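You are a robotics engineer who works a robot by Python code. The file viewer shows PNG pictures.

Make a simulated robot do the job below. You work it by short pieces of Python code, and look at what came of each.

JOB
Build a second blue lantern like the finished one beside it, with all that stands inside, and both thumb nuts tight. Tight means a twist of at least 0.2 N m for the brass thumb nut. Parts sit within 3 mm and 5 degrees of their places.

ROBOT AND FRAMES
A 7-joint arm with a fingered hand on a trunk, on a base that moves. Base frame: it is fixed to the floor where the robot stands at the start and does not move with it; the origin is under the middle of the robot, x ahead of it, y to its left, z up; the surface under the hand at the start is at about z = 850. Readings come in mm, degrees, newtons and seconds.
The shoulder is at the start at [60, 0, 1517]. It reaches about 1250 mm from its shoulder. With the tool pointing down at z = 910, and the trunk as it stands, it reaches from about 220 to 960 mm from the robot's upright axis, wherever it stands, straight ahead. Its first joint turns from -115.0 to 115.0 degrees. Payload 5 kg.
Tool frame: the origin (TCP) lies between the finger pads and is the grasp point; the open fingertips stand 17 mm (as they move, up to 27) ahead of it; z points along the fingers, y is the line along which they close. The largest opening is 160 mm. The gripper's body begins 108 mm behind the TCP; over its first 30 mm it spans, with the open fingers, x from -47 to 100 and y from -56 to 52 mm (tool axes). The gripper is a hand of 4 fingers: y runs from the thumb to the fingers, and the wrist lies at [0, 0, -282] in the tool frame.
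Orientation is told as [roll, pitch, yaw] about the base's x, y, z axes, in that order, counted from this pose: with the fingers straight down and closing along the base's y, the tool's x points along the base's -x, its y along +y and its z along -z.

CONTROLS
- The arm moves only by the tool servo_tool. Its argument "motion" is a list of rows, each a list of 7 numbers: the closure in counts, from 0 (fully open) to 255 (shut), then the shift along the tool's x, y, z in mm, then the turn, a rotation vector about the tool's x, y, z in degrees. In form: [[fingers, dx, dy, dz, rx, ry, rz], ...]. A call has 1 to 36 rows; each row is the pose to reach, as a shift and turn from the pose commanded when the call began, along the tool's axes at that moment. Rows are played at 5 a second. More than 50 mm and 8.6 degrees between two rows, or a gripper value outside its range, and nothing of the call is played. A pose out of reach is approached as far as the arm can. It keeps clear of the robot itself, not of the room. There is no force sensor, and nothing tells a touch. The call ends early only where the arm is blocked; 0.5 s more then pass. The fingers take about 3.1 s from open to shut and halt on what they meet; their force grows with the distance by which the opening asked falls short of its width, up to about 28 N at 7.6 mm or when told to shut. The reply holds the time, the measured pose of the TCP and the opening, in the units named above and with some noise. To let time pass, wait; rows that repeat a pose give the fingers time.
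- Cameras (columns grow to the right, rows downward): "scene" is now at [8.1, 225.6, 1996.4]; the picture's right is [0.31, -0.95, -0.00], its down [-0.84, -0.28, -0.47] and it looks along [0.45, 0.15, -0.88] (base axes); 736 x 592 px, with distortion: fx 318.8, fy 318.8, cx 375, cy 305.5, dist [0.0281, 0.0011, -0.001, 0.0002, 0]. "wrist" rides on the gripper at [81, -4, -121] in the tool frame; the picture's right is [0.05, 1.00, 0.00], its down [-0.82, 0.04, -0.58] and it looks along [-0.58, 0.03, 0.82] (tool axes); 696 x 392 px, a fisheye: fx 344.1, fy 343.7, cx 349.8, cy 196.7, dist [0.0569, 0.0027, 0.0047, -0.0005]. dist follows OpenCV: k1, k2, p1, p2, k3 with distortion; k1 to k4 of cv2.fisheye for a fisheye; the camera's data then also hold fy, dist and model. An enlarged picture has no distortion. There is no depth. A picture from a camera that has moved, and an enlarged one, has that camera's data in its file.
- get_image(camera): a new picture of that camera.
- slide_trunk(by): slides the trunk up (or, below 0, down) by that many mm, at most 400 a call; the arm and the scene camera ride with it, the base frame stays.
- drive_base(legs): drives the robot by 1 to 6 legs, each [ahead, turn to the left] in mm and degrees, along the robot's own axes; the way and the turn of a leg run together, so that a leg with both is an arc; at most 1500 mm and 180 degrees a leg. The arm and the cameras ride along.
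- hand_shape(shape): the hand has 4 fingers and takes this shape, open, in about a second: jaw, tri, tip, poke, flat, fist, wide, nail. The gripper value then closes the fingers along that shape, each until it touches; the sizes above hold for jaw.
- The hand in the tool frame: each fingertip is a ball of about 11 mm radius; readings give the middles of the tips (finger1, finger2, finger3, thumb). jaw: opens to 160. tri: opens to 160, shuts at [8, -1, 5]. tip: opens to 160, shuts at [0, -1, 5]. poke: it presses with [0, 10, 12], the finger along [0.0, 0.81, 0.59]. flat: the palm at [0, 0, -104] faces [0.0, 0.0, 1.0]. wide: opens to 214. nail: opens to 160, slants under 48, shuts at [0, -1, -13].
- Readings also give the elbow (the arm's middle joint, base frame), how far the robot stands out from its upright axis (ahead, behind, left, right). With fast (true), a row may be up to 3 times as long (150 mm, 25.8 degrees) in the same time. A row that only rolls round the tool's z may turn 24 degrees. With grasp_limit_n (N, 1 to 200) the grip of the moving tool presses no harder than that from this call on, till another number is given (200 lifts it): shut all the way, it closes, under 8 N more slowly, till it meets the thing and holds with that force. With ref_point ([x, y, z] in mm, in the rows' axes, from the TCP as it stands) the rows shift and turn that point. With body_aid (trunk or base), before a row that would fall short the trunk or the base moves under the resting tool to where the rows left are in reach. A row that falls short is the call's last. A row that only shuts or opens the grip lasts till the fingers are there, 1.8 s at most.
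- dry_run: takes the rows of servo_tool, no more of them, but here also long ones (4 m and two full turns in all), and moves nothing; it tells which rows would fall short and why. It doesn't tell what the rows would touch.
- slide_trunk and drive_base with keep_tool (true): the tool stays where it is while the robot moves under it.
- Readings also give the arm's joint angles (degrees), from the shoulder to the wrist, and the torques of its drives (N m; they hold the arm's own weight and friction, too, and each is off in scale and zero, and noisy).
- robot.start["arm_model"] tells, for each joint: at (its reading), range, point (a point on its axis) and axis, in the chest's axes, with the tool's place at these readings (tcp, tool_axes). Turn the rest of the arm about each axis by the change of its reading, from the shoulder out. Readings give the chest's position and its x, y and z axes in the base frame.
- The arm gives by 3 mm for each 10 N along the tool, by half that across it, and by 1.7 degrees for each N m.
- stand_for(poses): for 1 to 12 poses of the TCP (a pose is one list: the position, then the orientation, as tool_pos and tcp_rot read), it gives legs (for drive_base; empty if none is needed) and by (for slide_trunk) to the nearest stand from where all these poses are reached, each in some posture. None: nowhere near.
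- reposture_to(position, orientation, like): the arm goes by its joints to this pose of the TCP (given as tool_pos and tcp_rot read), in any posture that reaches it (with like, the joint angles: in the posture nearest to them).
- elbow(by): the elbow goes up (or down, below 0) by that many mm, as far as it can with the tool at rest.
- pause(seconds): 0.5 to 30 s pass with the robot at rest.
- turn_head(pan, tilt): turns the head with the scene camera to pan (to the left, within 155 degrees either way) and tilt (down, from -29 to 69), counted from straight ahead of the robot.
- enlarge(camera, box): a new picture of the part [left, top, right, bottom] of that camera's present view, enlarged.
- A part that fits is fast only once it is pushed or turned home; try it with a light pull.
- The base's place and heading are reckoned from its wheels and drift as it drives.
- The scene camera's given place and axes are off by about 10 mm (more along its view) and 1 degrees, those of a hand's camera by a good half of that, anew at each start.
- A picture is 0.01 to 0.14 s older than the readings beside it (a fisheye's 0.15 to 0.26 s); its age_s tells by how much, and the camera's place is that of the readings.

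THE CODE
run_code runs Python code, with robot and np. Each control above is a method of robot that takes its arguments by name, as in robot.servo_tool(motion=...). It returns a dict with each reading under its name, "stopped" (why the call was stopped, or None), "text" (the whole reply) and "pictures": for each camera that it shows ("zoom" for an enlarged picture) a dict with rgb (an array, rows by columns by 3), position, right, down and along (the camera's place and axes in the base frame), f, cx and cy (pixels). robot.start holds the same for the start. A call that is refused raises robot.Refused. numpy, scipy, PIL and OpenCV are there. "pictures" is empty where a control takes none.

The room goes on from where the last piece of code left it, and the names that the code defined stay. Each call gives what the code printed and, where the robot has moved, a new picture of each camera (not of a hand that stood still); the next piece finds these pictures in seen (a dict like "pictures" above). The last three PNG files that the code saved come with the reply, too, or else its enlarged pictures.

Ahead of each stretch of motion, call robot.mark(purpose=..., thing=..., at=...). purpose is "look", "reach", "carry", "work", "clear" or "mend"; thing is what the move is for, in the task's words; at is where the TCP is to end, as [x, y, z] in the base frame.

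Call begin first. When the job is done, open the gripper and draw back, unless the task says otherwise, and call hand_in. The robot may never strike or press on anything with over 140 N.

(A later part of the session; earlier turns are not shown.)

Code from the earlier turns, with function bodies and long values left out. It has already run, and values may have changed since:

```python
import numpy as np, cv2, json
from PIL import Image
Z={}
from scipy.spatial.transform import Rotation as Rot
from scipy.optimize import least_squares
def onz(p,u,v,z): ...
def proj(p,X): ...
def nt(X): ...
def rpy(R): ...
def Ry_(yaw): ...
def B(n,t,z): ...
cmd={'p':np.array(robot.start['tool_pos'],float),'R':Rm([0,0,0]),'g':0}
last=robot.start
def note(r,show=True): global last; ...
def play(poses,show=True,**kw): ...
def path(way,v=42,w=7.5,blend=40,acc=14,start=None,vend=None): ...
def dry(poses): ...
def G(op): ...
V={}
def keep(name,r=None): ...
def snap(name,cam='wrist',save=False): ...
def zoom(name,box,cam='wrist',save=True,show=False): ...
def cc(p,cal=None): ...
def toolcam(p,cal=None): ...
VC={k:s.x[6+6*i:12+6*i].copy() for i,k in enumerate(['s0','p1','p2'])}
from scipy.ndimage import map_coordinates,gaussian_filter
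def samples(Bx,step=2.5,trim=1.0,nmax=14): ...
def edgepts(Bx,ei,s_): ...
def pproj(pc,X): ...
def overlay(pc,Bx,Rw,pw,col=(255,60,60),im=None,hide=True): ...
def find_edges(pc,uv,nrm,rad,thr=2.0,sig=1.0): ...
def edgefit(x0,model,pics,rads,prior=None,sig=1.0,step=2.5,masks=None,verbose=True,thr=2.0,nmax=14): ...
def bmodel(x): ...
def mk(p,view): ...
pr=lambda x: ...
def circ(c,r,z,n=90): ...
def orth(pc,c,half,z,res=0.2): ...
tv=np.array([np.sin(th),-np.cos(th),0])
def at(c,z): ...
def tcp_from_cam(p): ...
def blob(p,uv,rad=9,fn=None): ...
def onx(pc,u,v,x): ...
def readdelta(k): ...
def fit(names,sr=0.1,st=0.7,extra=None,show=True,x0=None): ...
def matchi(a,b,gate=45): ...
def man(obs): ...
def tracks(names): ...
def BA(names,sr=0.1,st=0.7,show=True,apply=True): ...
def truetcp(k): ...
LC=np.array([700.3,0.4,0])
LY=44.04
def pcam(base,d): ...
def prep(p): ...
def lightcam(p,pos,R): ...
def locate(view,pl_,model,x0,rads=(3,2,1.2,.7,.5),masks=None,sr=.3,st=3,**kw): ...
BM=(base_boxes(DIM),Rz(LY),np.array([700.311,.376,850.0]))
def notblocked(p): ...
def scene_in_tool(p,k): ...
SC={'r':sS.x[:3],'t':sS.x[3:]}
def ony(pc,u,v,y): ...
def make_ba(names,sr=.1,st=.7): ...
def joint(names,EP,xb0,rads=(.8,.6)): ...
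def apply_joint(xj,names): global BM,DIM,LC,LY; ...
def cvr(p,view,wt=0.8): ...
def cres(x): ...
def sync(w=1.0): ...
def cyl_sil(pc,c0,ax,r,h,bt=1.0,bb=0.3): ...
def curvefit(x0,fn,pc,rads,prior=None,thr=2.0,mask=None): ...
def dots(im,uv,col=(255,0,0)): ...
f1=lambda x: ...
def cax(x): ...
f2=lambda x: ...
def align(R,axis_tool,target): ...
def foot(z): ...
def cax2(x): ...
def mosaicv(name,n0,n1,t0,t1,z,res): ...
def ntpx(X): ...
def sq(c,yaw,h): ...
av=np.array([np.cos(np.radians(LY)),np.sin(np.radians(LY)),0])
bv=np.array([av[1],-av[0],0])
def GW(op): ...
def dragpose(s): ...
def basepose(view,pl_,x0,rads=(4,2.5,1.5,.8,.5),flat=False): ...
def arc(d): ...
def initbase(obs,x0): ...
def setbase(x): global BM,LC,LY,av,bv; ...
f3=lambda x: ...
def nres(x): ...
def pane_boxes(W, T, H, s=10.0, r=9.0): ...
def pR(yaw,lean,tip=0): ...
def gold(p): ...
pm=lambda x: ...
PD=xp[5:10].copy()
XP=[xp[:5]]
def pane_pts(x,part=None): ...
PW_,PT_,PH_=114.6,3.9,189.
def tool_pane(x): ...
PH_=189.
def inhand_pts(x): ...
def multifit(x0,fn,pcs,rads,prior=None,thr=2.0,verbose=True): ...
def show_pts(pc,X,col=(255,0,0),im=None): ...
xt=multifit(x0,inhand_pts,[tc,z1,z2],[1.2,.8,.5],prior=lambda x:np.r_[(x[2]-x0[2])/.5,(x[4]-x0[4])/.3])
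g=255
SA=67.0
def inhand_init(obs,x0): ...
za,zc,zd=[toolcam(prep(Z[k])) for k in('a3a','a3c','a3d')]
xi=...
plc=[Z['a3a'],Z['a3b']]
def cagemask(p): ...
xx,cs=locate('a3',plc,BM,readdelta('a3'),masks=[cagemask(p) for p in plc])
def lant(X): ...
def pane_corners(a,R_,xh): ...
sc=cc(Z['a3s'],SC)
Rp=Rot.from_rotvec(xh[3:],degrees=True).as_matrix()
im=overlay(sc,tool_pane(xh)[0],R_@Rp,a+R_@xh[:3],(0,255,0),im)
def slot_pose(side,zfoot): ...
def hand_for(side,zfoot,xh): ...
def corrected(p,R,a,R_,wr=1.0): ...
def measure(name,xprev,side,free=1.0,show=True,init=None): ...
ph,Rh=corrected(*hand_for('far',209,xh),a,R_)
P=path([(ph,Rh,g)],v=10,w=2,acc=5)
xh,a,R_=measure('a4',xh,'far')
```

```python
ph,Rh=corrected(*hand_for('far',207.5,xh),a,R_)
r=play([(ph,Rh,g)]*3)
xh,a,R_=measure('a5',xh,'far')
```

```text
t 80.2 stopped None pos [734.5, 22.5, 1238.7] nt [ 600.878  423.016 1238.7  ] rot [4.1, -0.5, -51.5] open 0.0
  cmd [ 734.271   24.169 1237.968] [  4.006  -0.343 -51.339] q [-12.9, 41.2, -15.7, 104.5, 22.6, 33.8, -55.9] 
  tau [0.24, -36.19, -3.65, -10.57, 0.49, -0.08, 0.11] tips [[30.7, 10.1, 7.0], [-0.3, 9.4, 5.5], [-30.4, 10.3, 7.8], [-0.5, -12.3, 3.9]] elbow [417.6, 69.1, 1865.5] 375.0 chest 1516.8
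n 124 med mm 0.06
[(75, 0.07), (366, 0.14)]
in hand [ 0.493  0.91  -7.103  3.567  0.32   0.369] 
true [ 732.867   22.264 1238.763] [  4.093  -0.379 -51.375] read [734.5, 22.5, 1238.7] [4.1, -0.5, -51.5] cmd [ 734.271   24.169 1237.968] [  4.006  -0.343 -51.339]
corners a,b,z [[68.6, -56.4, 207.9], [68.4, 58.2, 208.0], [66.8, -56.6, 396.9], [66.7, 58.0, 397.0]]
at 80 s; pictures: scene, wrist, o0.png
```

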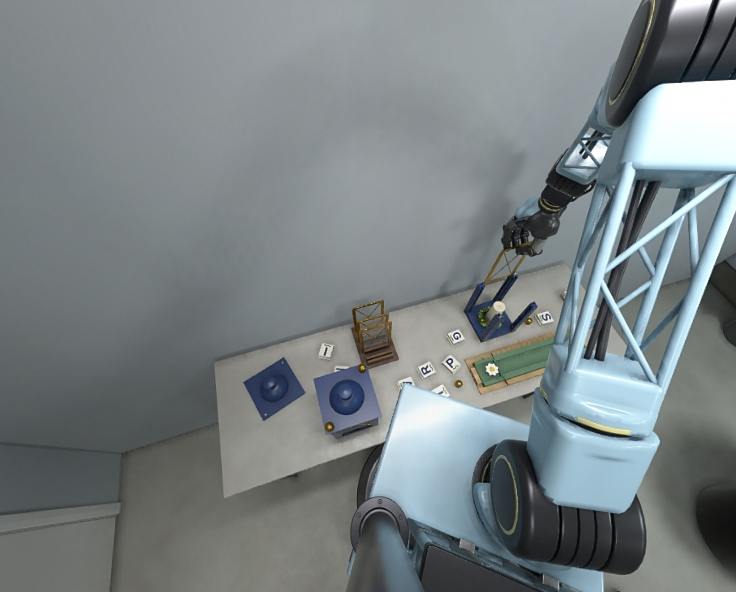

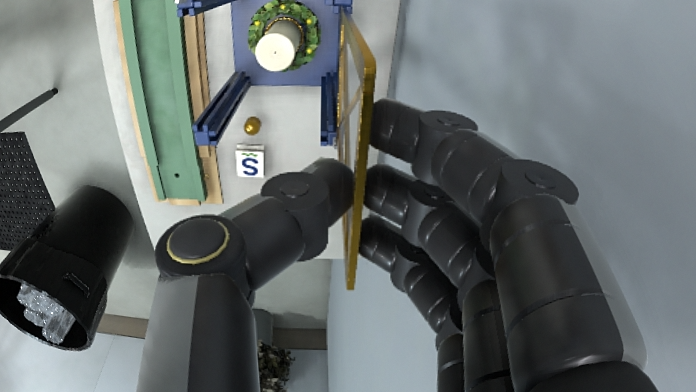

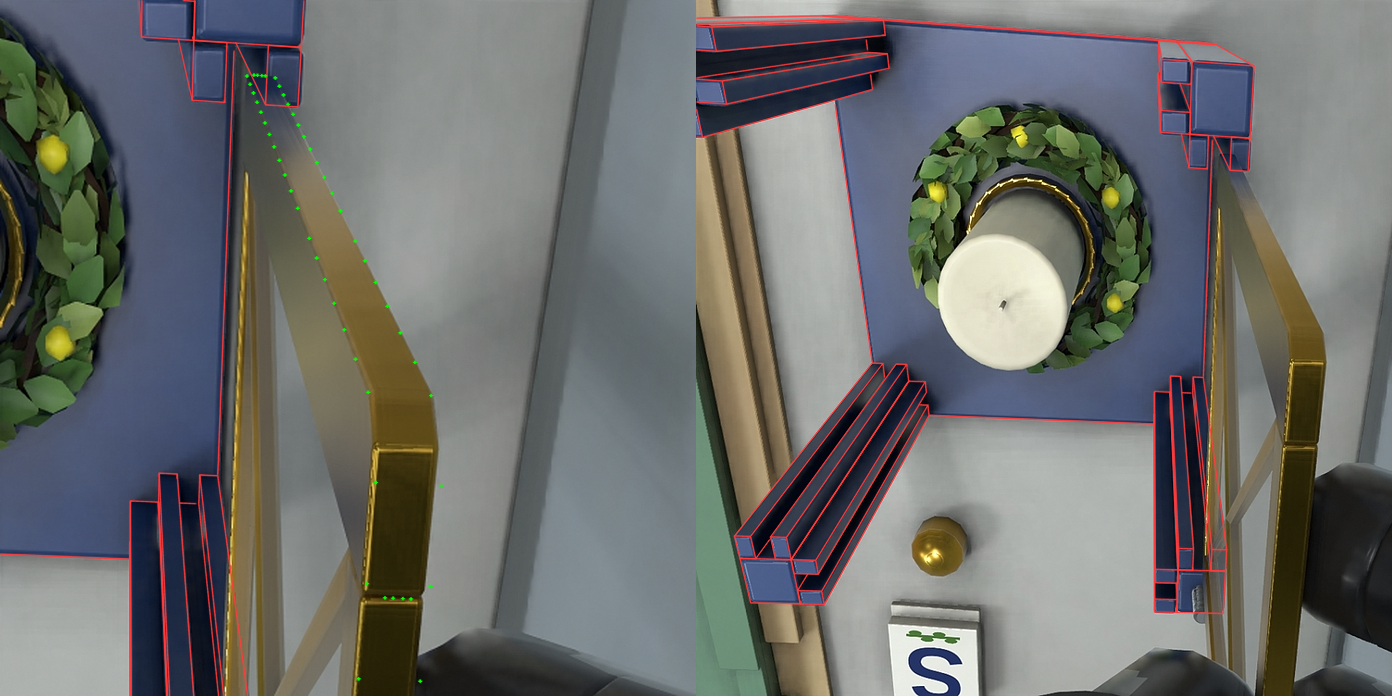

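```python
r=robot.pause(seconds=1.0);note(r,False)
xh,a,R_=measure('a6',xh,'far',show=False)
Image.fromarray(np.clip(Z['a6a']['rgb'][:240,120:360].astype(float)*1.7,0,255).astype('u1').repeat(3,0).repeat(3,1)).save('o0.png')
```

```text
n 123 med mm 0.06
[(86, 0.09), (372, 0.14)]
in hand [ 0.475  0.933 -6.941  3.948  0.288  0.504] 
true [ 732.513   22.723 1238.6  ] [  4.068  -0.41  -51.36 ] read [734.4, 22.8, 1238.6] [4.0, -0.5, -51.5] cmd [ 734.271   24.169 1237.968] [  4.006  -0.343 -51.339]
corners a,b,z [[67.4, -56.8, 207.5], [67.0, 57.8, 207.7], [67.0, -57.1, 396.5], [66.6, 57.5, 396.7]]
at 81 s; pictures: scene, wrist, o0.png
```

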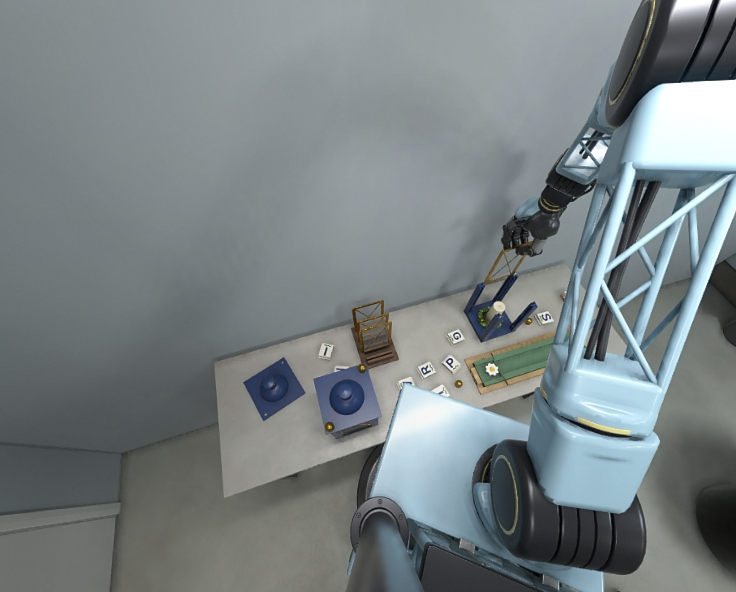

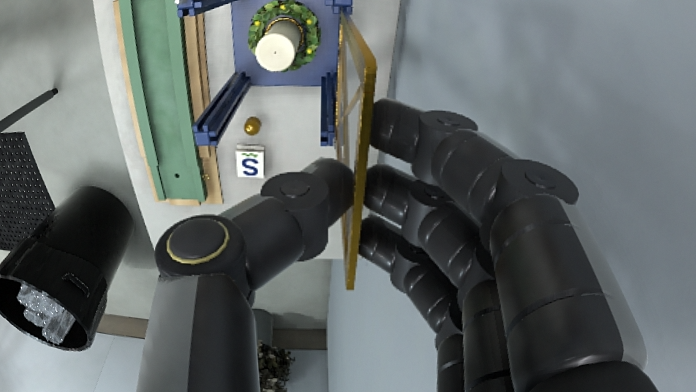

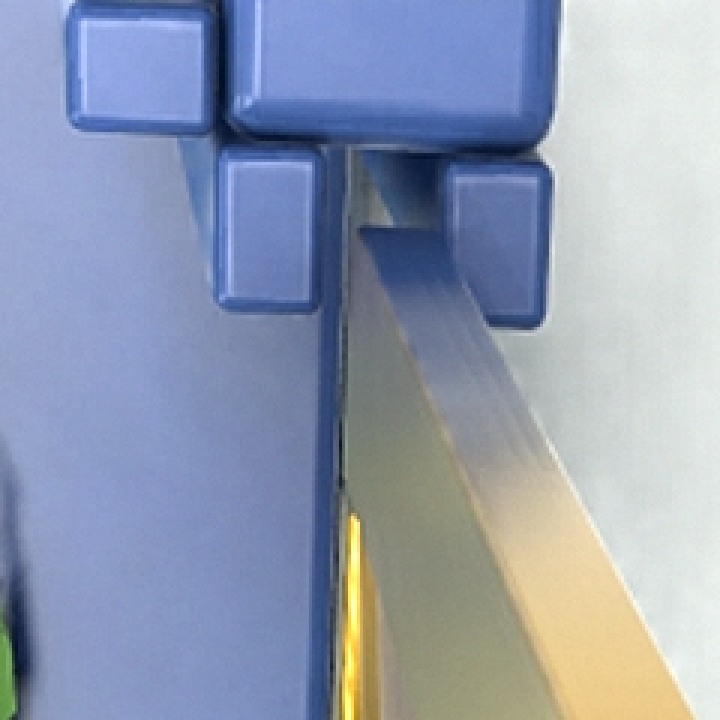

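```python
p0=cmd['p']-0.25*av-0.3*bv;Rh=cmd['R']
r=play([(p0-[0,0,d],Rh,g) for d in(1,2.5,4.5,7,10.5,14,16)])
xh2,a,R_=measure('a7',xh,'far',free=3)
```

```text
t 82.9 stopped None pos [733.3, 25.3, 1222.5] nt [ 601.599  420.056 1222.5  ] rot [4.0, -0.4, -51.5] open 0.0
  cmd [ 733.889   24.249 1221.968] [  4.006  -0.343 -51.339] q [-12.5, 42.6, -14.9, 104.5, 22.9, 32.5, -56.1] 
  tau [-0.03, -37.26, -3.87, -10.76, 0.5, -0.19, -0.03] tips [[30.7, 10.1, 7.0], [-0.3, 9.4, 5.5], [-30.4, 10.3, 7.8], [-0.5, -12.3, 3.9]] elbow [423.0, 66.1, 1855.9] 378.0 chest 1516.8
n 125 med mm 0.06
[(85, 0.08), (400, 0.14)]
in hand [ 0.654  0.96  -7.351  4.377  0.588  0.46 ] 
true [ 732.423   24.822 1224.826] [  4.072  -0.458 -51.341] read [733.3, 25.3, 1222.5] [4.0, -0.4, -51.5] cmd [ 733.889   24.249 1221.968] [  4.006  -0.343 -51.339]
corners a,b,z [[67.2, -59.5, 194.4], [66.9, 55.1, 194.1], [68.2, -59.0, 383.4], [67.9, 55.6, 383.1]]
at 83 s; pictures: scene, wrist, o0.png
```

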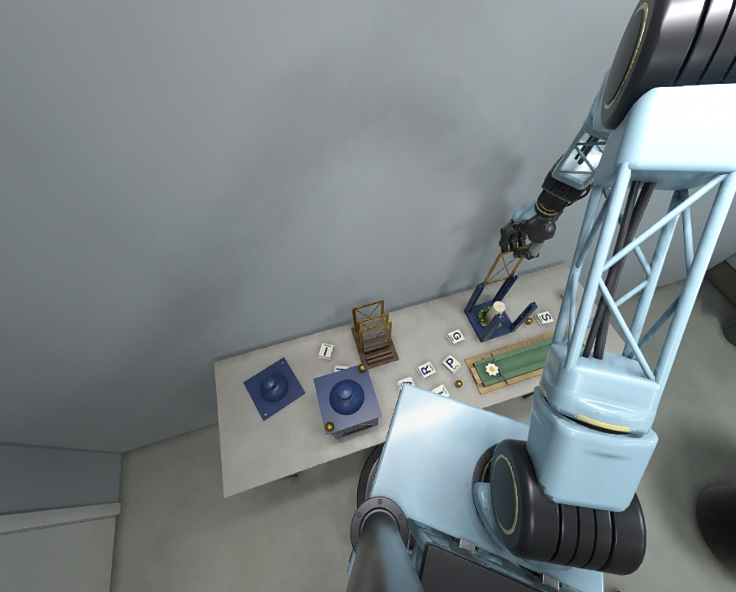

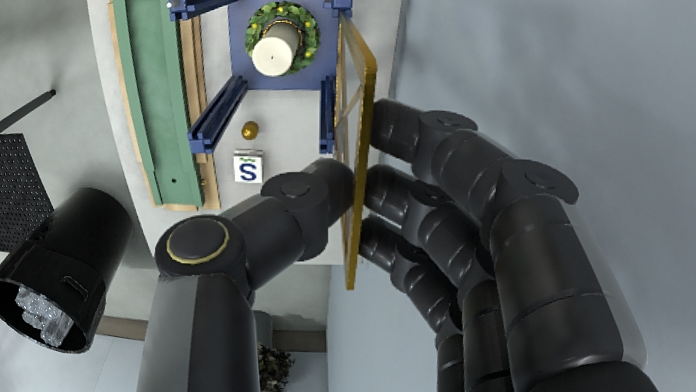

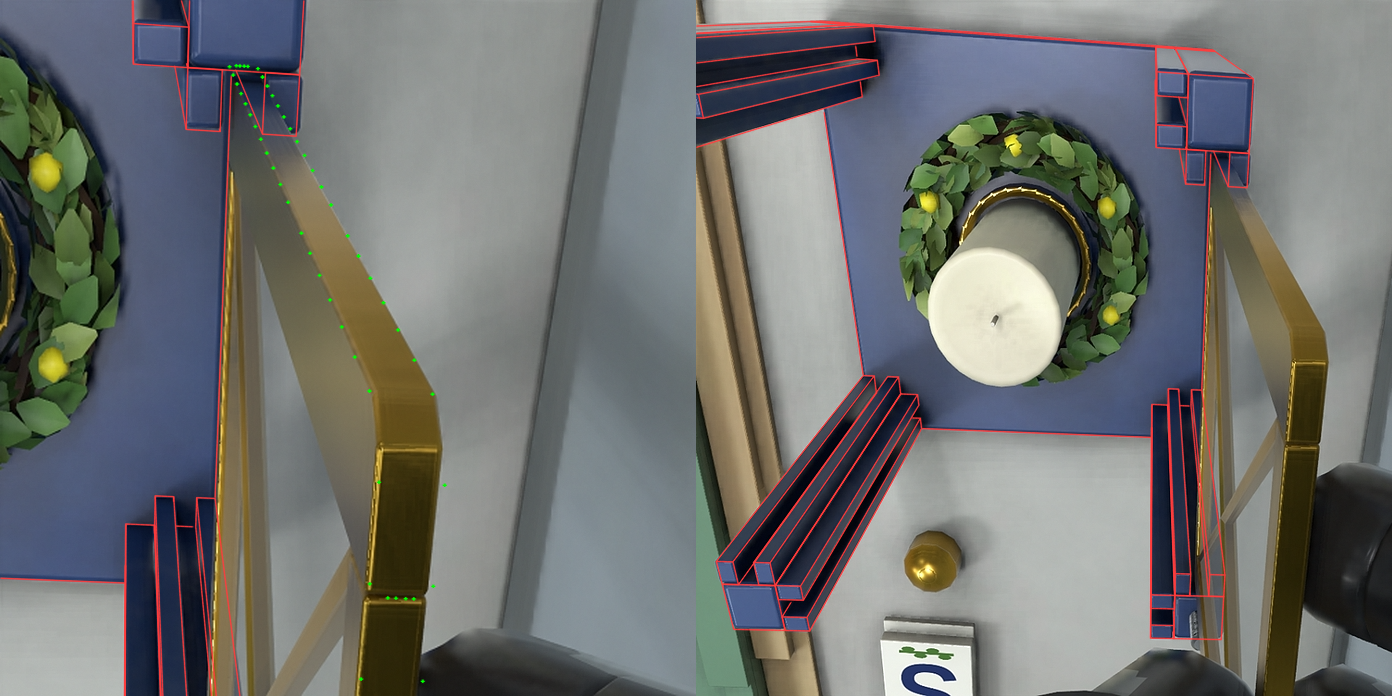

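```python
def slide_home(side,xh,a,R_,zend=14.8):
    off=np.array(last['tool_pos'])*0.4+a*0.6-cmd['p'];off[2]=0
    ph,Rh=hand_for(side,zend,xh);ph=ph-off;Rh=cmd['R'];g=cmd['g']
    top=ph.copy();top[2]=cmd['p'][2]-25
    return path([(top,Rh,g,14),(ph+[0,0,12],Rh,g,24),(ph,Rh,g,5)],blend=0,acc=7)
P=slide_home('far',xh,a,R_)
r=play(P+[P[-1]]);keep('a8');V['a8']['w']=snap('a8w');zoom('a8s',[450,235,570,350],'scene');zoom('a8a',[290,0,430,130]);zoom('a8c',[290,190,420,320]);
```

```text
t 85.8 stopped None pos [734.7, 21.5, 1045.9] nt [ 600.437  423.936 1045.9  ] rot [4.0, -0.4, -51.5] open 0.0
  cmd [ 733.665   22.199 1045.814] [  4.006  -0.343 -51.339] q [-6.8, 58.9, -7.6, 100.0, 26.1, 19.7, -60.0] 
  tau [2.02, -40.53, -4.17, -8.76, 0.1, -0.93, 0.05] tips [[30.2, 10.1, 5.4], [-0.3, 9.4, 5.5], [-30.4, 10.3, 7.8], [-0.5, -12.3, 3.9]] elbow [506.4, 49.1, 1735.4] 434.0 chest 1517.0
at 86 s; pictures: scene, wrist, a8s.png, a8a.png, a8c.png
```

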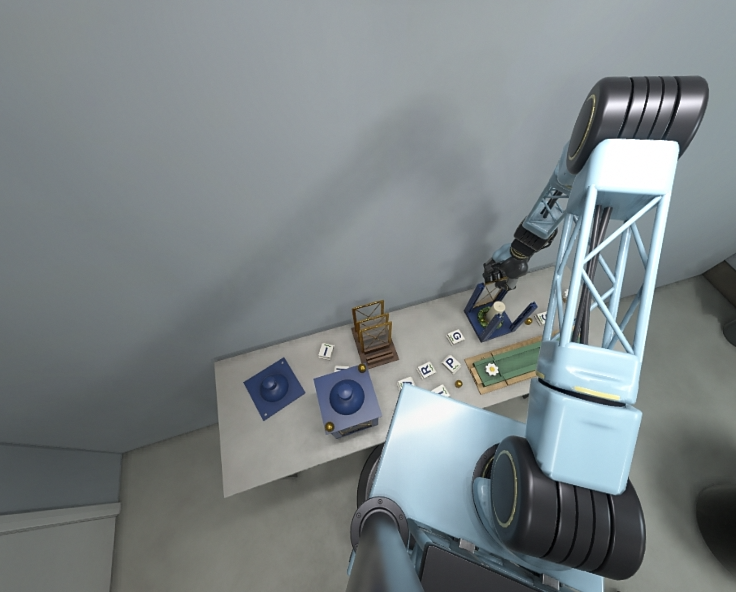

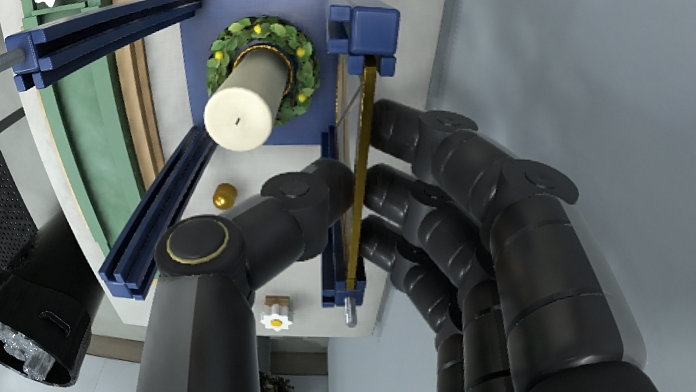

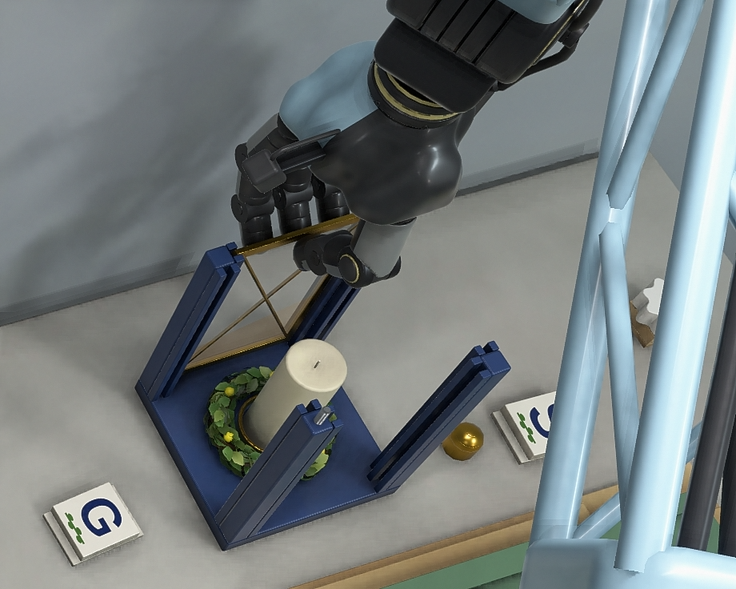

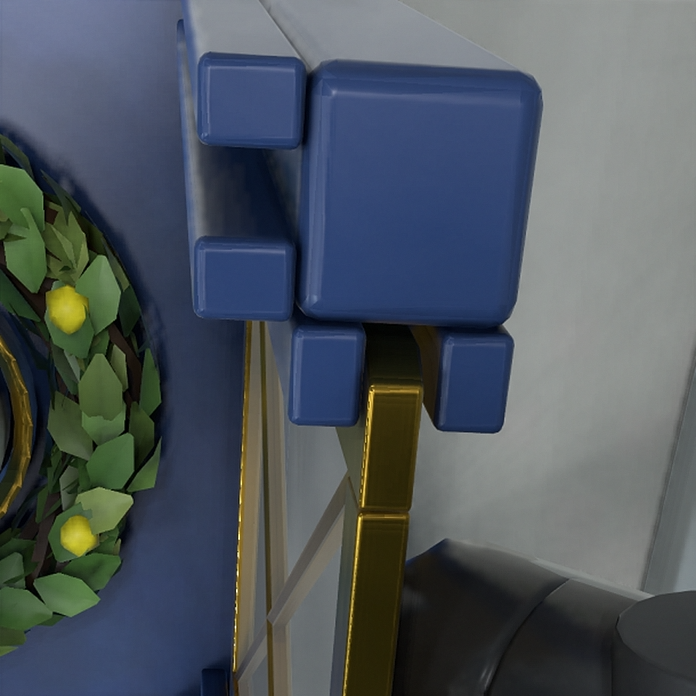

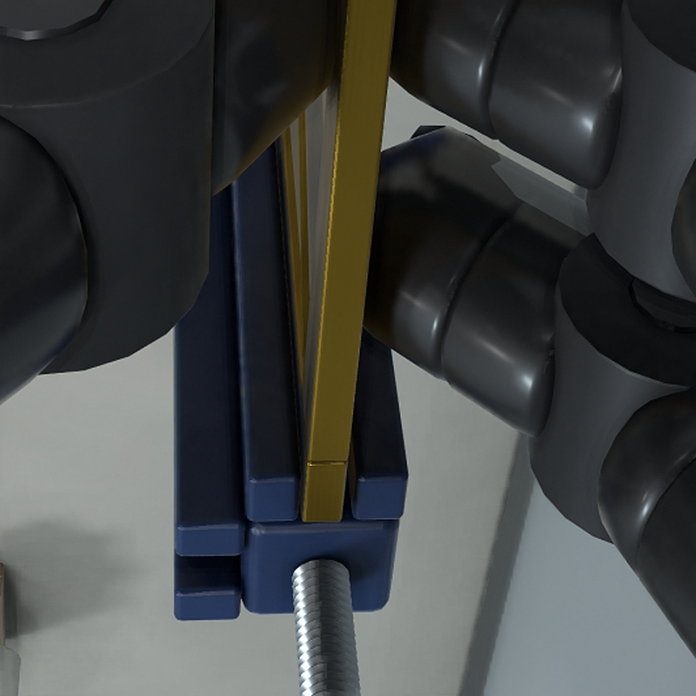

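```python
def Rx_(a): return Rot.from_euler('x',a,degrees=True).as_matrix()
def release_rows(op=24,up=48):
    p0=cmd['p'].copy();R=cmd['R']
    return [(p0,R,G(op))]*2,(p0,R,G(op)),(p0+[0,0,up],R,G(op),30)
robot.mark(purpose='clear',thing='first pane',at=(cmd['p']+[0,0,48]).tolist())
P0,st,up=release_rows()
r=play(P0+path([up],start=st,v=30),show=False);keep('a9');zoom('a9a',[195,0,395,200],save=False);V['a9']['w']=Z['a9a']
RP=Ry_(-53.4)@Rx_(-4.3)
P=path([(B(585,330,1108),RP,G(20)),(B(563,0,1100),RP,G(14)),(B(562,-46,1068),RP,G(14),20)],blend=[30,30],v=44)
robot.mark(purpose='reach',thing='second pane',at=B(553,-46,1039).tolist())
r=play(P+[P[-1]]);keep('b1');V['b1']['w']=snap('b1w')
zb1,zb2,zb3=[cvr(prep(zoom('b1'+k,b,save=False)),'b1') for k,b in dict(a=[325,0,395,110],c=[315,200,385,280],d=[300,0,560,260]).items()]
def fit_rack(cams_,x0):
    pm2=lambda x:pm(np.r_[x,PD])
    xq=edgefit(x0,pm2,[(lambda x,c=c:c) for c in cams_],[2.5,1.5,1,.7],masks=[gold(c) for c in cams_],nmax=25,prior=lambda x:np.r_[(x[2]-x0[2])/.1,(x[3]+53.4)/.3,(x[1]-x0[1])/.5,(x[0]-x0[0])/.7])
    _,R_,p_=pm2(xq);print(xq,'top',nt(p_+R_@[0,0,PD[2]]));return xq,pm2(xq)
xq,m2=fit_rack([zb1,zb2,zb3],XP[1]);xq3,m3=fit_rack([zb3],XP[2])
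Image.fromarray(np.hstack([overlay(zb3,*m3,im=overlay(zb3,*m2)),overlay(zb2,*m2)])).save('o0.png');Image.fromarray(Z['a9a']['rgb']).save('o1.png')
```

```text
t 92.0 stopped None pos [421.1, 372.3, 1068.4] nt [ 560.284  -44.886 1068.4  ] rot [4.4, 0.0, -53.5] open 14.2
  cmd [ 421.803  374.222 1068.   ] [  4.3   0.  -53.4] q [-48.4, 50.1, -2.2, 124.5, 41.9, 1.4, -31.5] 
  tau [-0.44, -32.73, -0.33, -2.78, 0.2, -0.19, 0.06] tips [[30.3, 17.3, 7.3], [0.7, 18.6, 5.6], [-29.8, 17.9, 7.0], [0.3, -20.3, 4.2]] elbow [333.3, 306.8, 1805.2] 451.0 chest 1518.0
[(30, 0.1), (14, 0.02), (63, 0.07)]
[557.364 -47.494 853.723 -53.51   -1.461] top [ 562.264  -47.459 1045.787]
[(74, 0.07)]
[602.269 -45.615 854.004 -53.437   1.298] top [ 597.917  -45.64  1046.082]
at 92 s; pictures: scene, wrist, o0.png, o1.png
```

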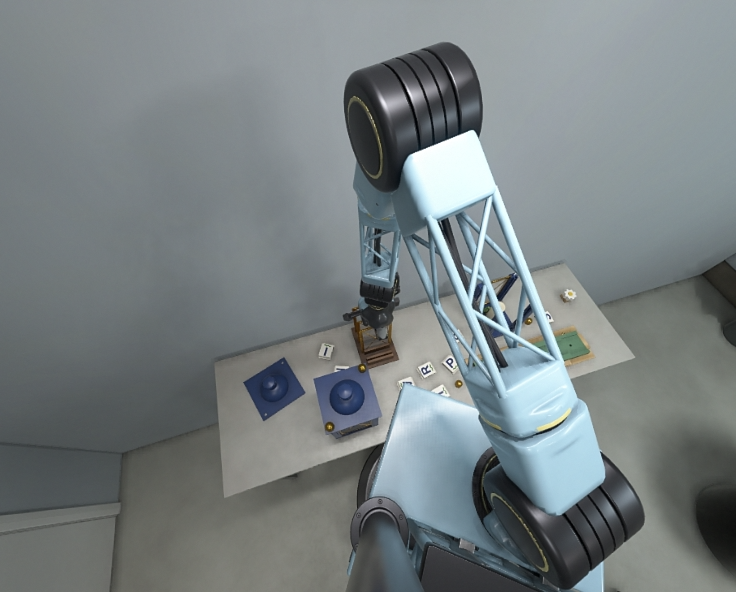

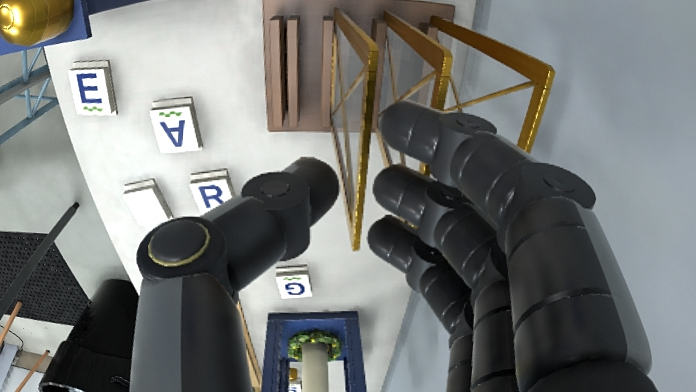

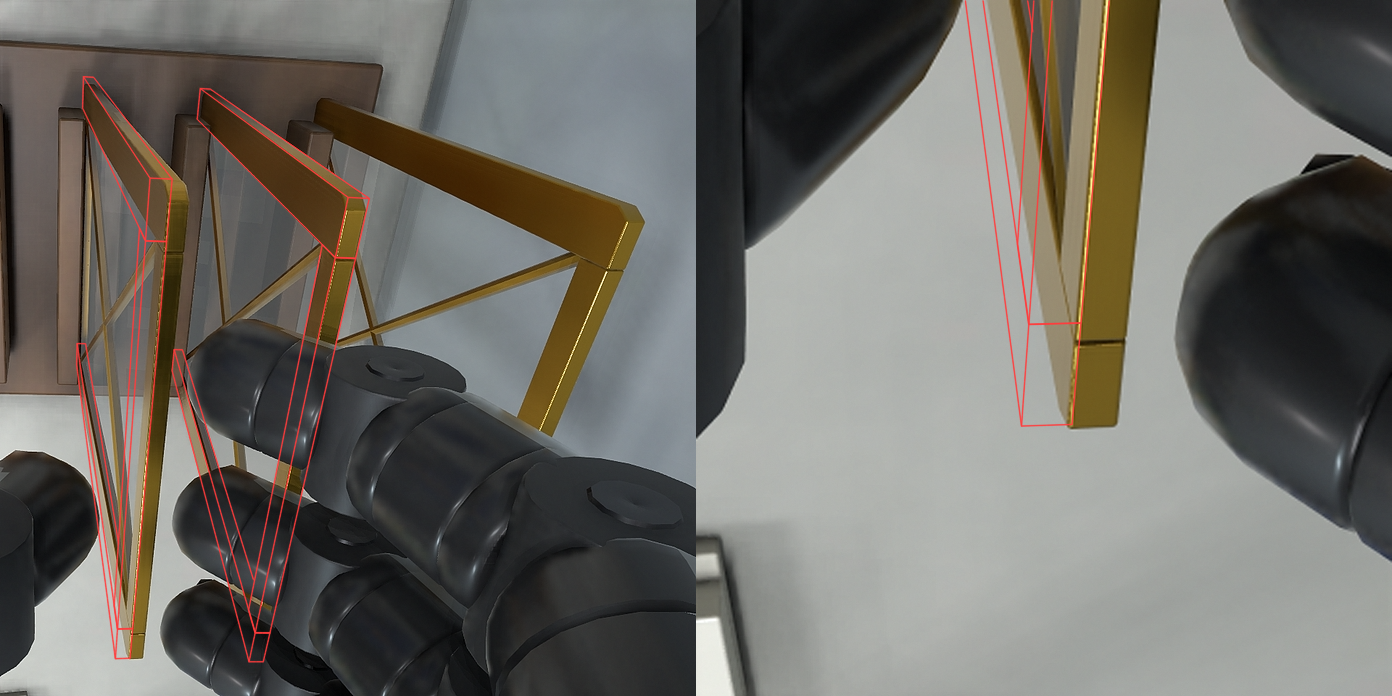

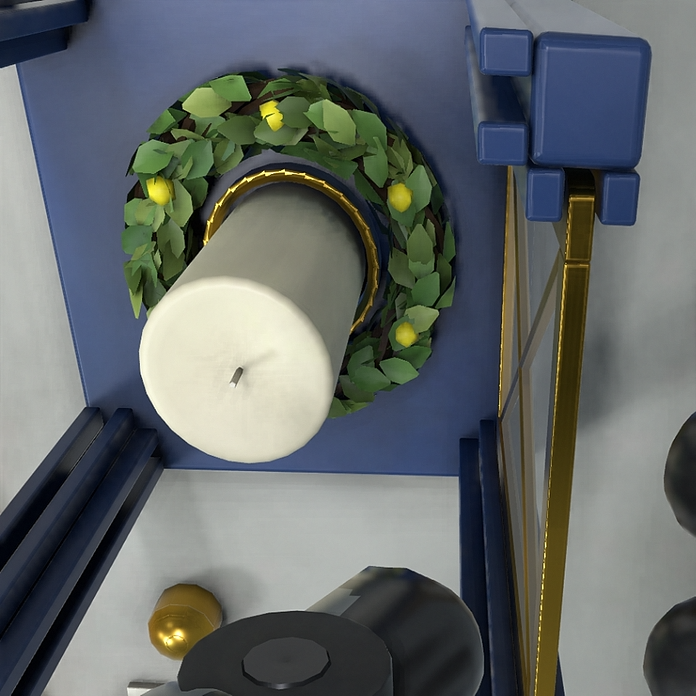

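```python
print('pane2',nt(onz(zb2,406,342,1046.3)),nt(onz(zb3,175,252,1046.3)),'foot',nt(onz(zb3,91,77,860)))
print('pane3',nt(onz(zb3,346,259,1046.3)),'foot',nt(onz(zb3,206,89,860)))
print('pane4',nt(onz(zb3,616,269,1046.3)),'foot',nt(onz(zb3,323,99,860)))
tc=toolcam(V['b1']['w']);print('finger',[onx(tc,*q,43) for q in[(461,122),(555,181)]],'thumb',[onx(tc,*q,15) for q in[(272,187),(178,241)]])
```

```text
pane2 [ 565.5      1.097 1046.3  ] [ 566.234  -92.817 1046.3  ] foot [ 558.618 -105.331  860.   ]
pane3 [ 598.375  -92.507 1046.3  ] foot [ 602.049 -103.364  860.   ]
pane4 [ 652.063  -92.185 1046.3  ] foot [ 647.718 -102.02   860.   ]
finger [array([ 43.  ,  31.94, -15.54]), array([ 43.   ,  49.694, -49.822])] thumb [array([ 15.   , -31.689, -18.489]), array([ 15.   , -55.5  , -49.379])]
at 92 s; pictures: none, as the robot has not moved
```

```python
sync(.8)
T=B(555,-45.9,1039)
P=path([(B(563.6,-45.9,1053),RP,G(13),8),(T,RP,G(12),6)],blend=4,acc=5)+[(T,RP,255)]*2
robot.mark(purpose='reach',thing='second pane',at=T.tolist())
r=play(P,grasp_limit_n=14);keep('b2');V['b2']['w']=snap('b2w')
zs=[toolcam(prep(zoom('b2'+k,b,save=False))) for k,b in dict(a=[325,0,395,110],c=[320,230,380,300],d=[270,10,450,330]).items()]
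x0=np.array([0.5,.8,-7.3,3.3,0.3,.2]);xt=multifit(x0,inhand_pts,zs,[2.5,1.5,.8,.5],prior=lambda x:np.r_[(x[2]-x0[2])/.7,(x[4]-x0[4])/.3]);print(xt)
Image.fromarray(np.hstack([show_pts(c,inhand_pts(xt)[0],(0,255,0)) for c in zs[:2]])).save('o0.png')
```

```text
t 94.8 stopped None pos [417.7, 371.0, 1040.2] nt [ 556.784  -45.887 1040.2  ] rot [4.4, 0.0, -53.3] open 0.0
  cmd [ 416.266  369.939 1039.   ] [  4.3   0.  -53.4] q [-45.6, 53.7, 0.9, 123.6, 41.0, -2.1, -31.6] 
  tau [0.45, -33.2, -0.4, -3.2, 0.22, -0.26, 0.03] tips [[30.2, 9.6, 6.4], [0.6, 9.4, 6.0], [-30.1, 8.9, 7.2], [0.2, -12.9, 3.8]] elbow [356.8, 304.3, 1781.1] 468.0 chest 1518.0
n 125 med mm 0.04
[ 0.07   0.371 -6.63   4.068  0.157  0.333]
at 95 s; pictures: scene, wrist, o0.png
```

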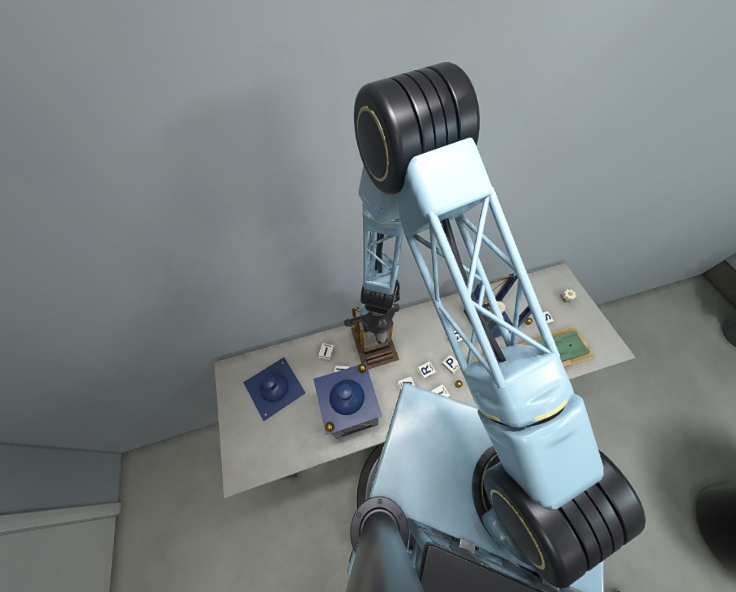

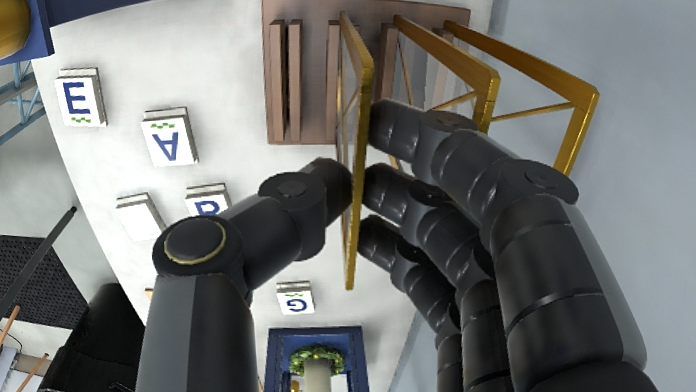

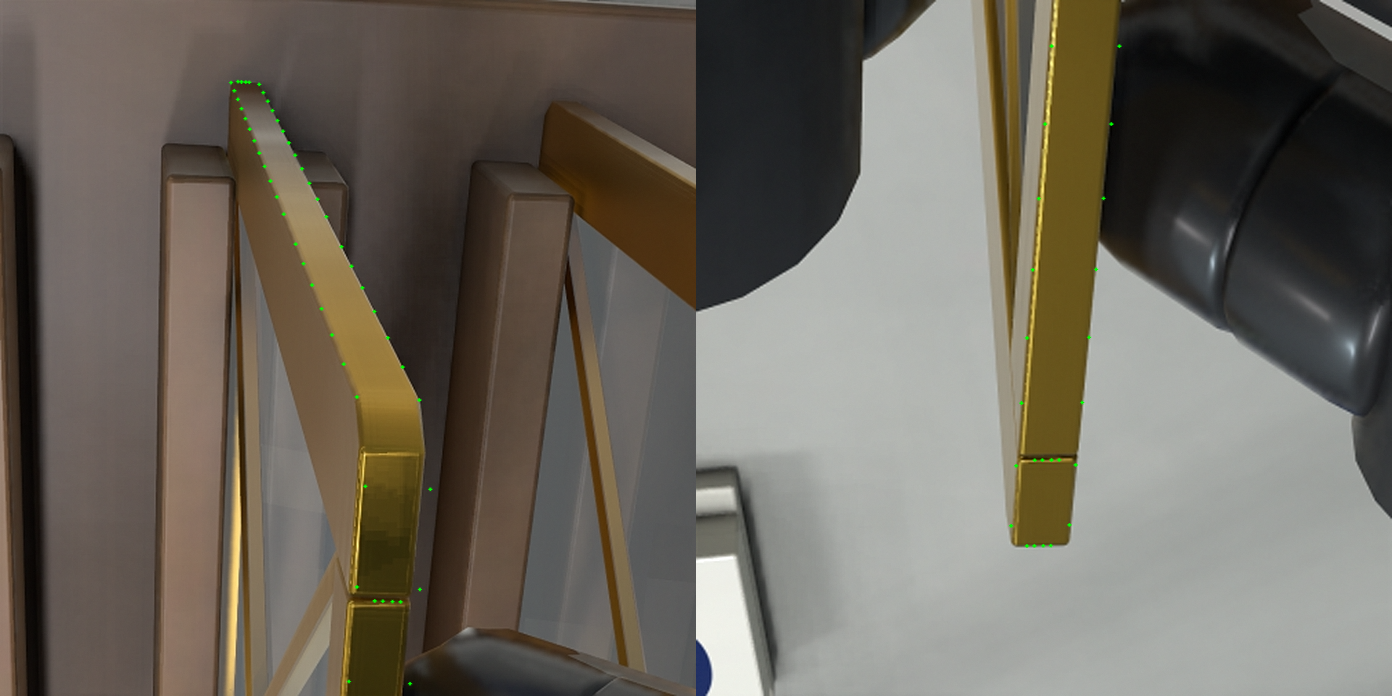

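```python
def inhand_pts(x):
    R=Rot.from_rotvec(x[3:6],degrees=True).as_matrix();X=[];D=[];h=PT_/2
    for xx in np.linspace(-54,54,19):
        for yy in(-h+.4,h): X.append([xx,yy,0.1]);D.append([1,0,0])
    for zz in np.r_[np.linspace(10,60,7),np.linspace(75,180,12)]:
        for s_ in(-1,1): X.append([57.2,s_*(h-.05),zz]);D.append([0,0,1])
    for yy in(-.8,-.3,.3,.8):
        for q in([57.0,yy,PH_-2],[47.25,yy,0],[-47.25,yy,0],[-55.85,yy,0]): X.append(q);D.append([0,1,0])
    return np.array(X)@R.T+x[:3],np.array(D,float)@R.T
xt=multifit(xt,inhand_pts,zs,[.8,.5],prior=lambda x:np.r_[(x[2]-x0[2])/.7,(x[4]-x0[4])/.3]);print(xt)
def carry_pane(side,xg,n0,mid):
    g=255;p0=cmd['p'].copy();R=cmd['R'];ph,Rh=hand_for(side,210,xg)
    Rmid=Rot.from_matrix([R,Rh]).mean().as_matrix()
    way=[(p0+[0,0,42],R,g,14),(p0+[0,0,95]+20*tv,R,g),(B(n0,120,1215),Rmid,g),(at(ph+mid,1268),Rh,g),(at(ph,1268),Rh,g,22),(ph,Rh,g,10)]
    return path(way,blend=[0,35,60,35,12],v=36,w=8,acc=8)
xg=xt.copy();xg[3]=4.0
P=carry_pane('left',xg,550,-60*bv);print(len(P));dry(P)
robot.mark(purpose='carry',thing='second pane',at=hand_for('left',15,xg)[0].tolist())
r=play(P+[P[-1]]*4)
xh,a,R_=measure('b3',xg,'right')
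```

```text
n 126 med mm 0.05
[ 0.123  0.292 -6.717  4.043  0.146  0.363]
24
every row is in reach
fingertips at the last pose, as now bent (base frame): [[609.0, 25.0, 1237.0], [632.0, 44.0, 1237.0], [656.0, 62.0, 1236.0], [647.0, 26.0, 1237.0]]
t 100.5 stopped None pos [637.3, 35.4, 1244.0] nt [ 530.894  354.339 1244.   ] rot [3.7, -0.1, 38.5] open 0.0
  cmd [ 638.466   34.844 1241.28 ] [ 4.    -0.159 38.709] q [2.6, 35.1, 5.6, 115.0, -0.2, 32.2, -126.3] 
  tau [-0.42, -31.63, 0.62, -10.02, 0.41, 0.3, 0.02] tips [[30.2, 9.6, 6.4], [0.6, 9.4, 6.0], [-30.1, 8.9, 7.2], [0.2, -12.9, 3.8]] elbow [380.9, -11.5, 1901.5] 298.0 chest 1517.9
n 88 med mm 0.08
[(78, 0.08), (138, 0.07)]
in hand [ 0.044  0.345 -7.039  4.656  0.385  0.237] 
true [ 637.838   33.473 1242.394] [ 3.812 -0.048 38.743] read [637.3, 35.4, 1244.0] [3.7, -0.1, 38.5] cmd [ 638.466   34.844 1241.28 ] [ 4.    -0.159 38.709]
corners a,b,z [[-59.7, -63.4, 211.8], [54.9, -63.7, 211.1], [-58.6, -66.2, 400.8], [56.0, -66.5, 400.1]]
at 101 s; pictures: scene, wrist, o0.png
```

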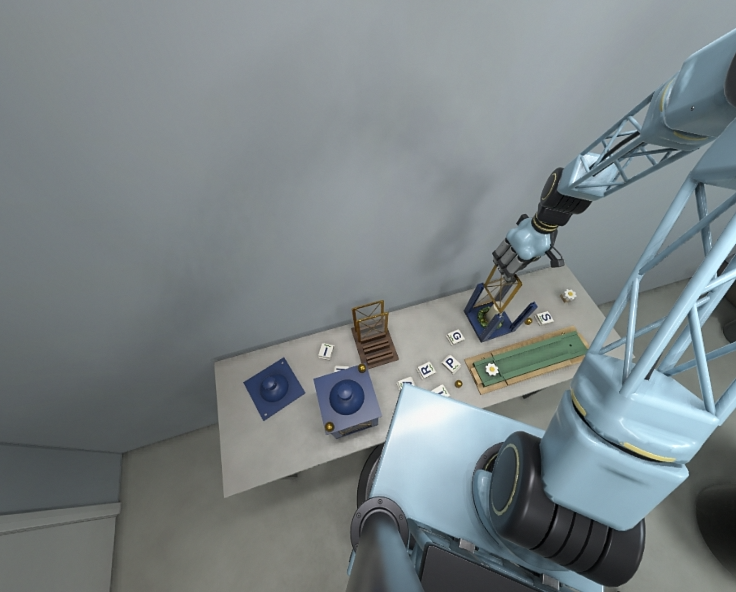

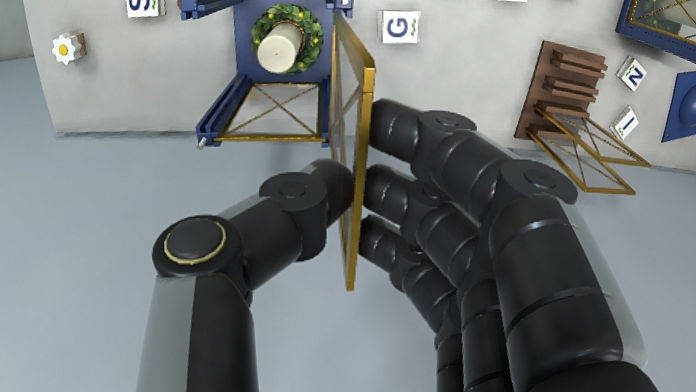

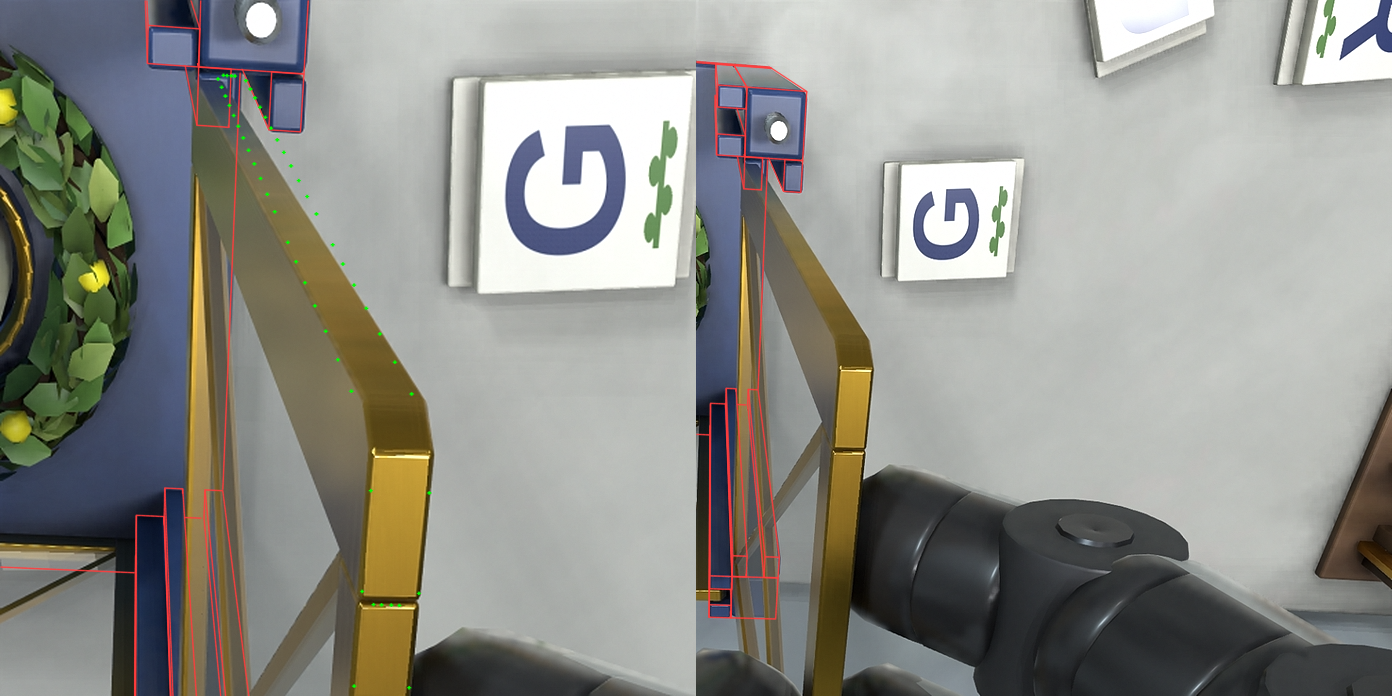

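```python
def edge_score(pc,X,D):
    prep(pc)
    if '_gx' not in pc:
        pc['_gx']=[np.gradient(g_,axis=1) for g_ in pc['_g1']];pc['_gy']=[np.gradient(g_,axis=0) for g_ in pc['_g1']]
    uv=pproj(pc,X);t2=pproj(pc,X+D*.5)-uv;t2/=np.linalg.norm(t2,axis=1)[:,None]+1e-9;nr=np.c_[-t2[:,1],t2[:,0]]
    s=0
    for gx,gy in zip(pc['_gx'],pc['_gy']):
        s=s+(map_coordinates(gx,[uv[:,1],uv[:,0]],order=1)*nr[:,0]+map_coordinates(gy,[uv[:,1],uv[:,0]],order=1)*nr[:,1])**2
    return np.minimum(np.sqrt(s),8).sum()
def coarse(zs,x0,leans=np.arange(-3,9,.1)):
    best=(-1,None)
    for ln in leans:
        for dy in np.arange(-2,2.1,.25):
            x=x0.copy();x[3]=ln;x[1]+=dy;X,D=inhand_pts(x);s=edge_score(zs[0],X,D)+edge_score(zs[1],X,D)
            if s>best[0]: best=(s,x)
    return best[1]
def measure(name,xprev,side,free=1.0,show=True,leans=np.arange(1,9,.1)):
    keep(name);V[name]['w']=snap(name+'w')
    for k,b in dict(a=[325,0,395,110],c=[320,230,380,300],d=[270,10,450,330],b={'far':[185,0,385,150],'near':[320,0,520,150],'left':[185,0,385,150],'right':[320,0,520,150]}[side]).items(): zoom(name+k,b,save=False)
    za,zc,zd=[toolcam(prep(Z[name+k])) for k in'acd']
    xh=multifit(coarse([za,zc],xprev,leans),inhand_pts,[za,zc,zd],[.8,.5],prior=lambda x:np.r_[(x[2]-xprev[2])/.3/free,(x[4]-xprev[4])/.15/free,(x[0]-xprev[0])/.3/free]*2)
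    plc=[Z[name+'a'],Z[name+'b']]
    xx,cs=locate(name,plc,BM,readdelta(name),masks=[cagemask(p) for p in plc]);VC[name]=xx
    a,R_=truetcp(name);print('in hand',xh,'\ntrue',a,rpy(R_),'read',last['tool_pos'],last['tcp_rot'],'cmd',cmd['p'],rpy(cmd['R']))
    print('corners a,b,z',lant(pane_corners(a,R_,xh)).round(1).tolist())
    if show: Image.fromarray(np.hstack([show_pts(za,inhand_pts(xh)[0],(0,255,0),overlay(cs[0],*BM)),overlay(cs[1],*BM)])).save('o0.png')
    return xh,a,R_
xh,a,R_=measure('b3',xg,'left')
```

```text
n 112 med mm 0.09
[(57, 0.06), (364, 0.14)]
in hand [ 0.115  0.53  -6.82   5.642  0.128  0.455] 
true [ 637.381   33.299 1243.021] [ 3.778 -0.081 38.667] read [637.3, 35.4, 1244.0] [3.7, -0.1, 38.5] cmd [ 638.466   34.844 1241.28 ] [ 4.    -0.159 38.709]
corners a,b,z [[-59.3, -60.7, 212.0], [55.3, -60.4, 211.9], [-59.1, -66.9, 400.9], [55.5, -66.6, 400.8]]
at 101 s; pictures: o0.png
```

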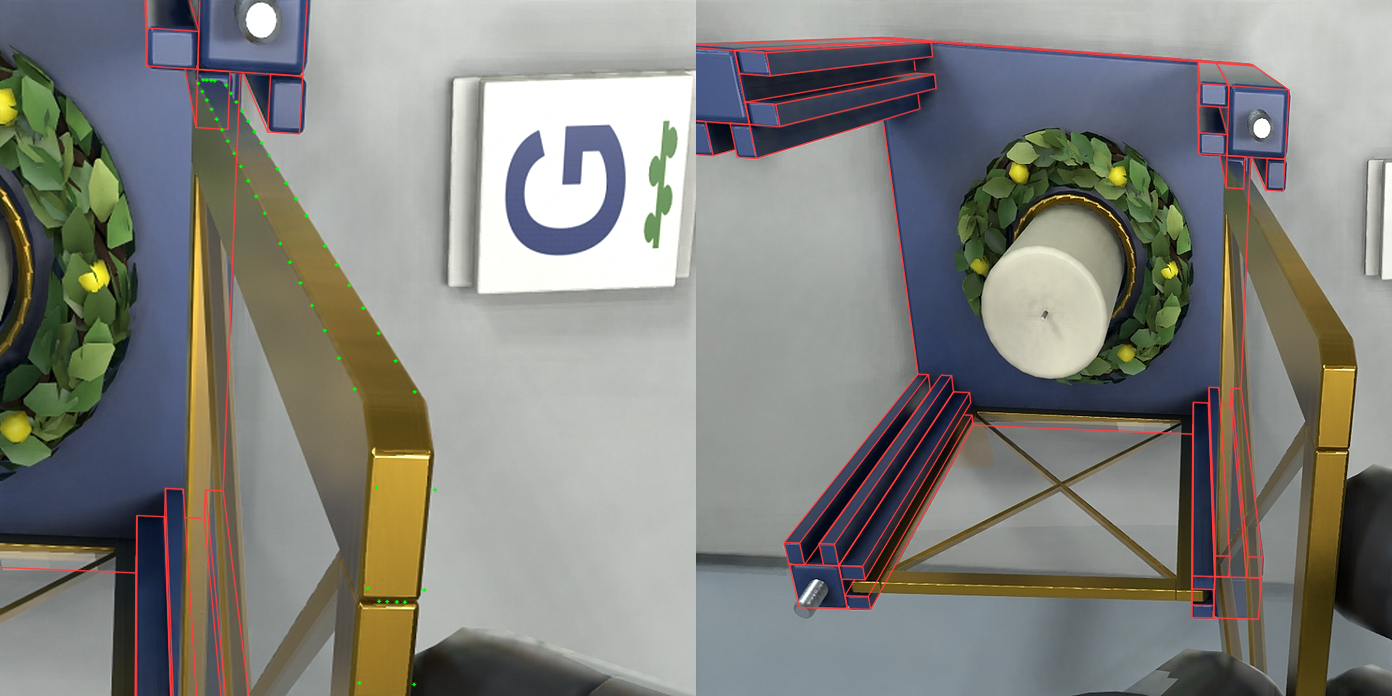

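```python
def settle_over(side,xh,a,R_,z=208,extra=0.0,hold=5):
    xg=xh.copy();xg[3]+=extra
    ph,Rh=corrected(*hand_for(side,z,xg),a,R_)
    p0,R0c=cmd['p'].copy(),cmd['R'].copy();rv=Rot.from_matrix(R0c.T@Rh).as_rotvec()
    P=[(p0+(ph-p0)*s,R0c@Rot.from_rotvec(rv*s).as_matrix(),255) for s in(.25,.65,.92,1)]
    return play(P+[P[-1]]*hold)
r=settle_over('left',xh,a,R_,extra=.2,hold=4)
xh,a,R_=measure('b4',xh,'left')
```

```text
t 102.2 stopped None pos [638.9, 37.9, 1239.1] nt [ 533.674  353.3   1239.1  ] rot [5.9, -0.4, 38.7] open 0.0
  cmd [ 639.55    36.375 1237.421] [ 6.063 -0.229 38.84 ] q [4.6, 36.3, 7.3, 114.0, 1.0, 33.3, -128.2] 
  tau [-0.19, -32.58, 0.26, -9.5, 0.37, 0.17, 0.06] tips [[30.2, 9.6, 6.4], [0.6, 9.4, 6.0], [-30.1, 8.9, 7.2], [0.2, -12.9, 3.8]] elbow [388.0, -20.7, 1894.5] 298.0 chest 1517.9
n 110 med mm 0.06
[(94, 0.16), (378, 0.15)]
in hand [ 0.114  0.643 -6.84   5.974  0.144  0.599] 
true [ 638.481   36.561 1237.462] [ 5.817 -0.273 38.893] read [638.9, 37.9, 1239.1] [5.9, -0.4, 38.7] cmd [ 639.55    36.375 1237.421] [ 6.063 -0.229 38.84 ]
corners a,b,z [[-55.9, -68.0, 206.2], [58.7, -67.9, 206.4], [-56.2, -68.5, 395.2], [58.4, -68.4, 395.4]]
at 102 s; pictures: scene, wrist, o0.png
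```

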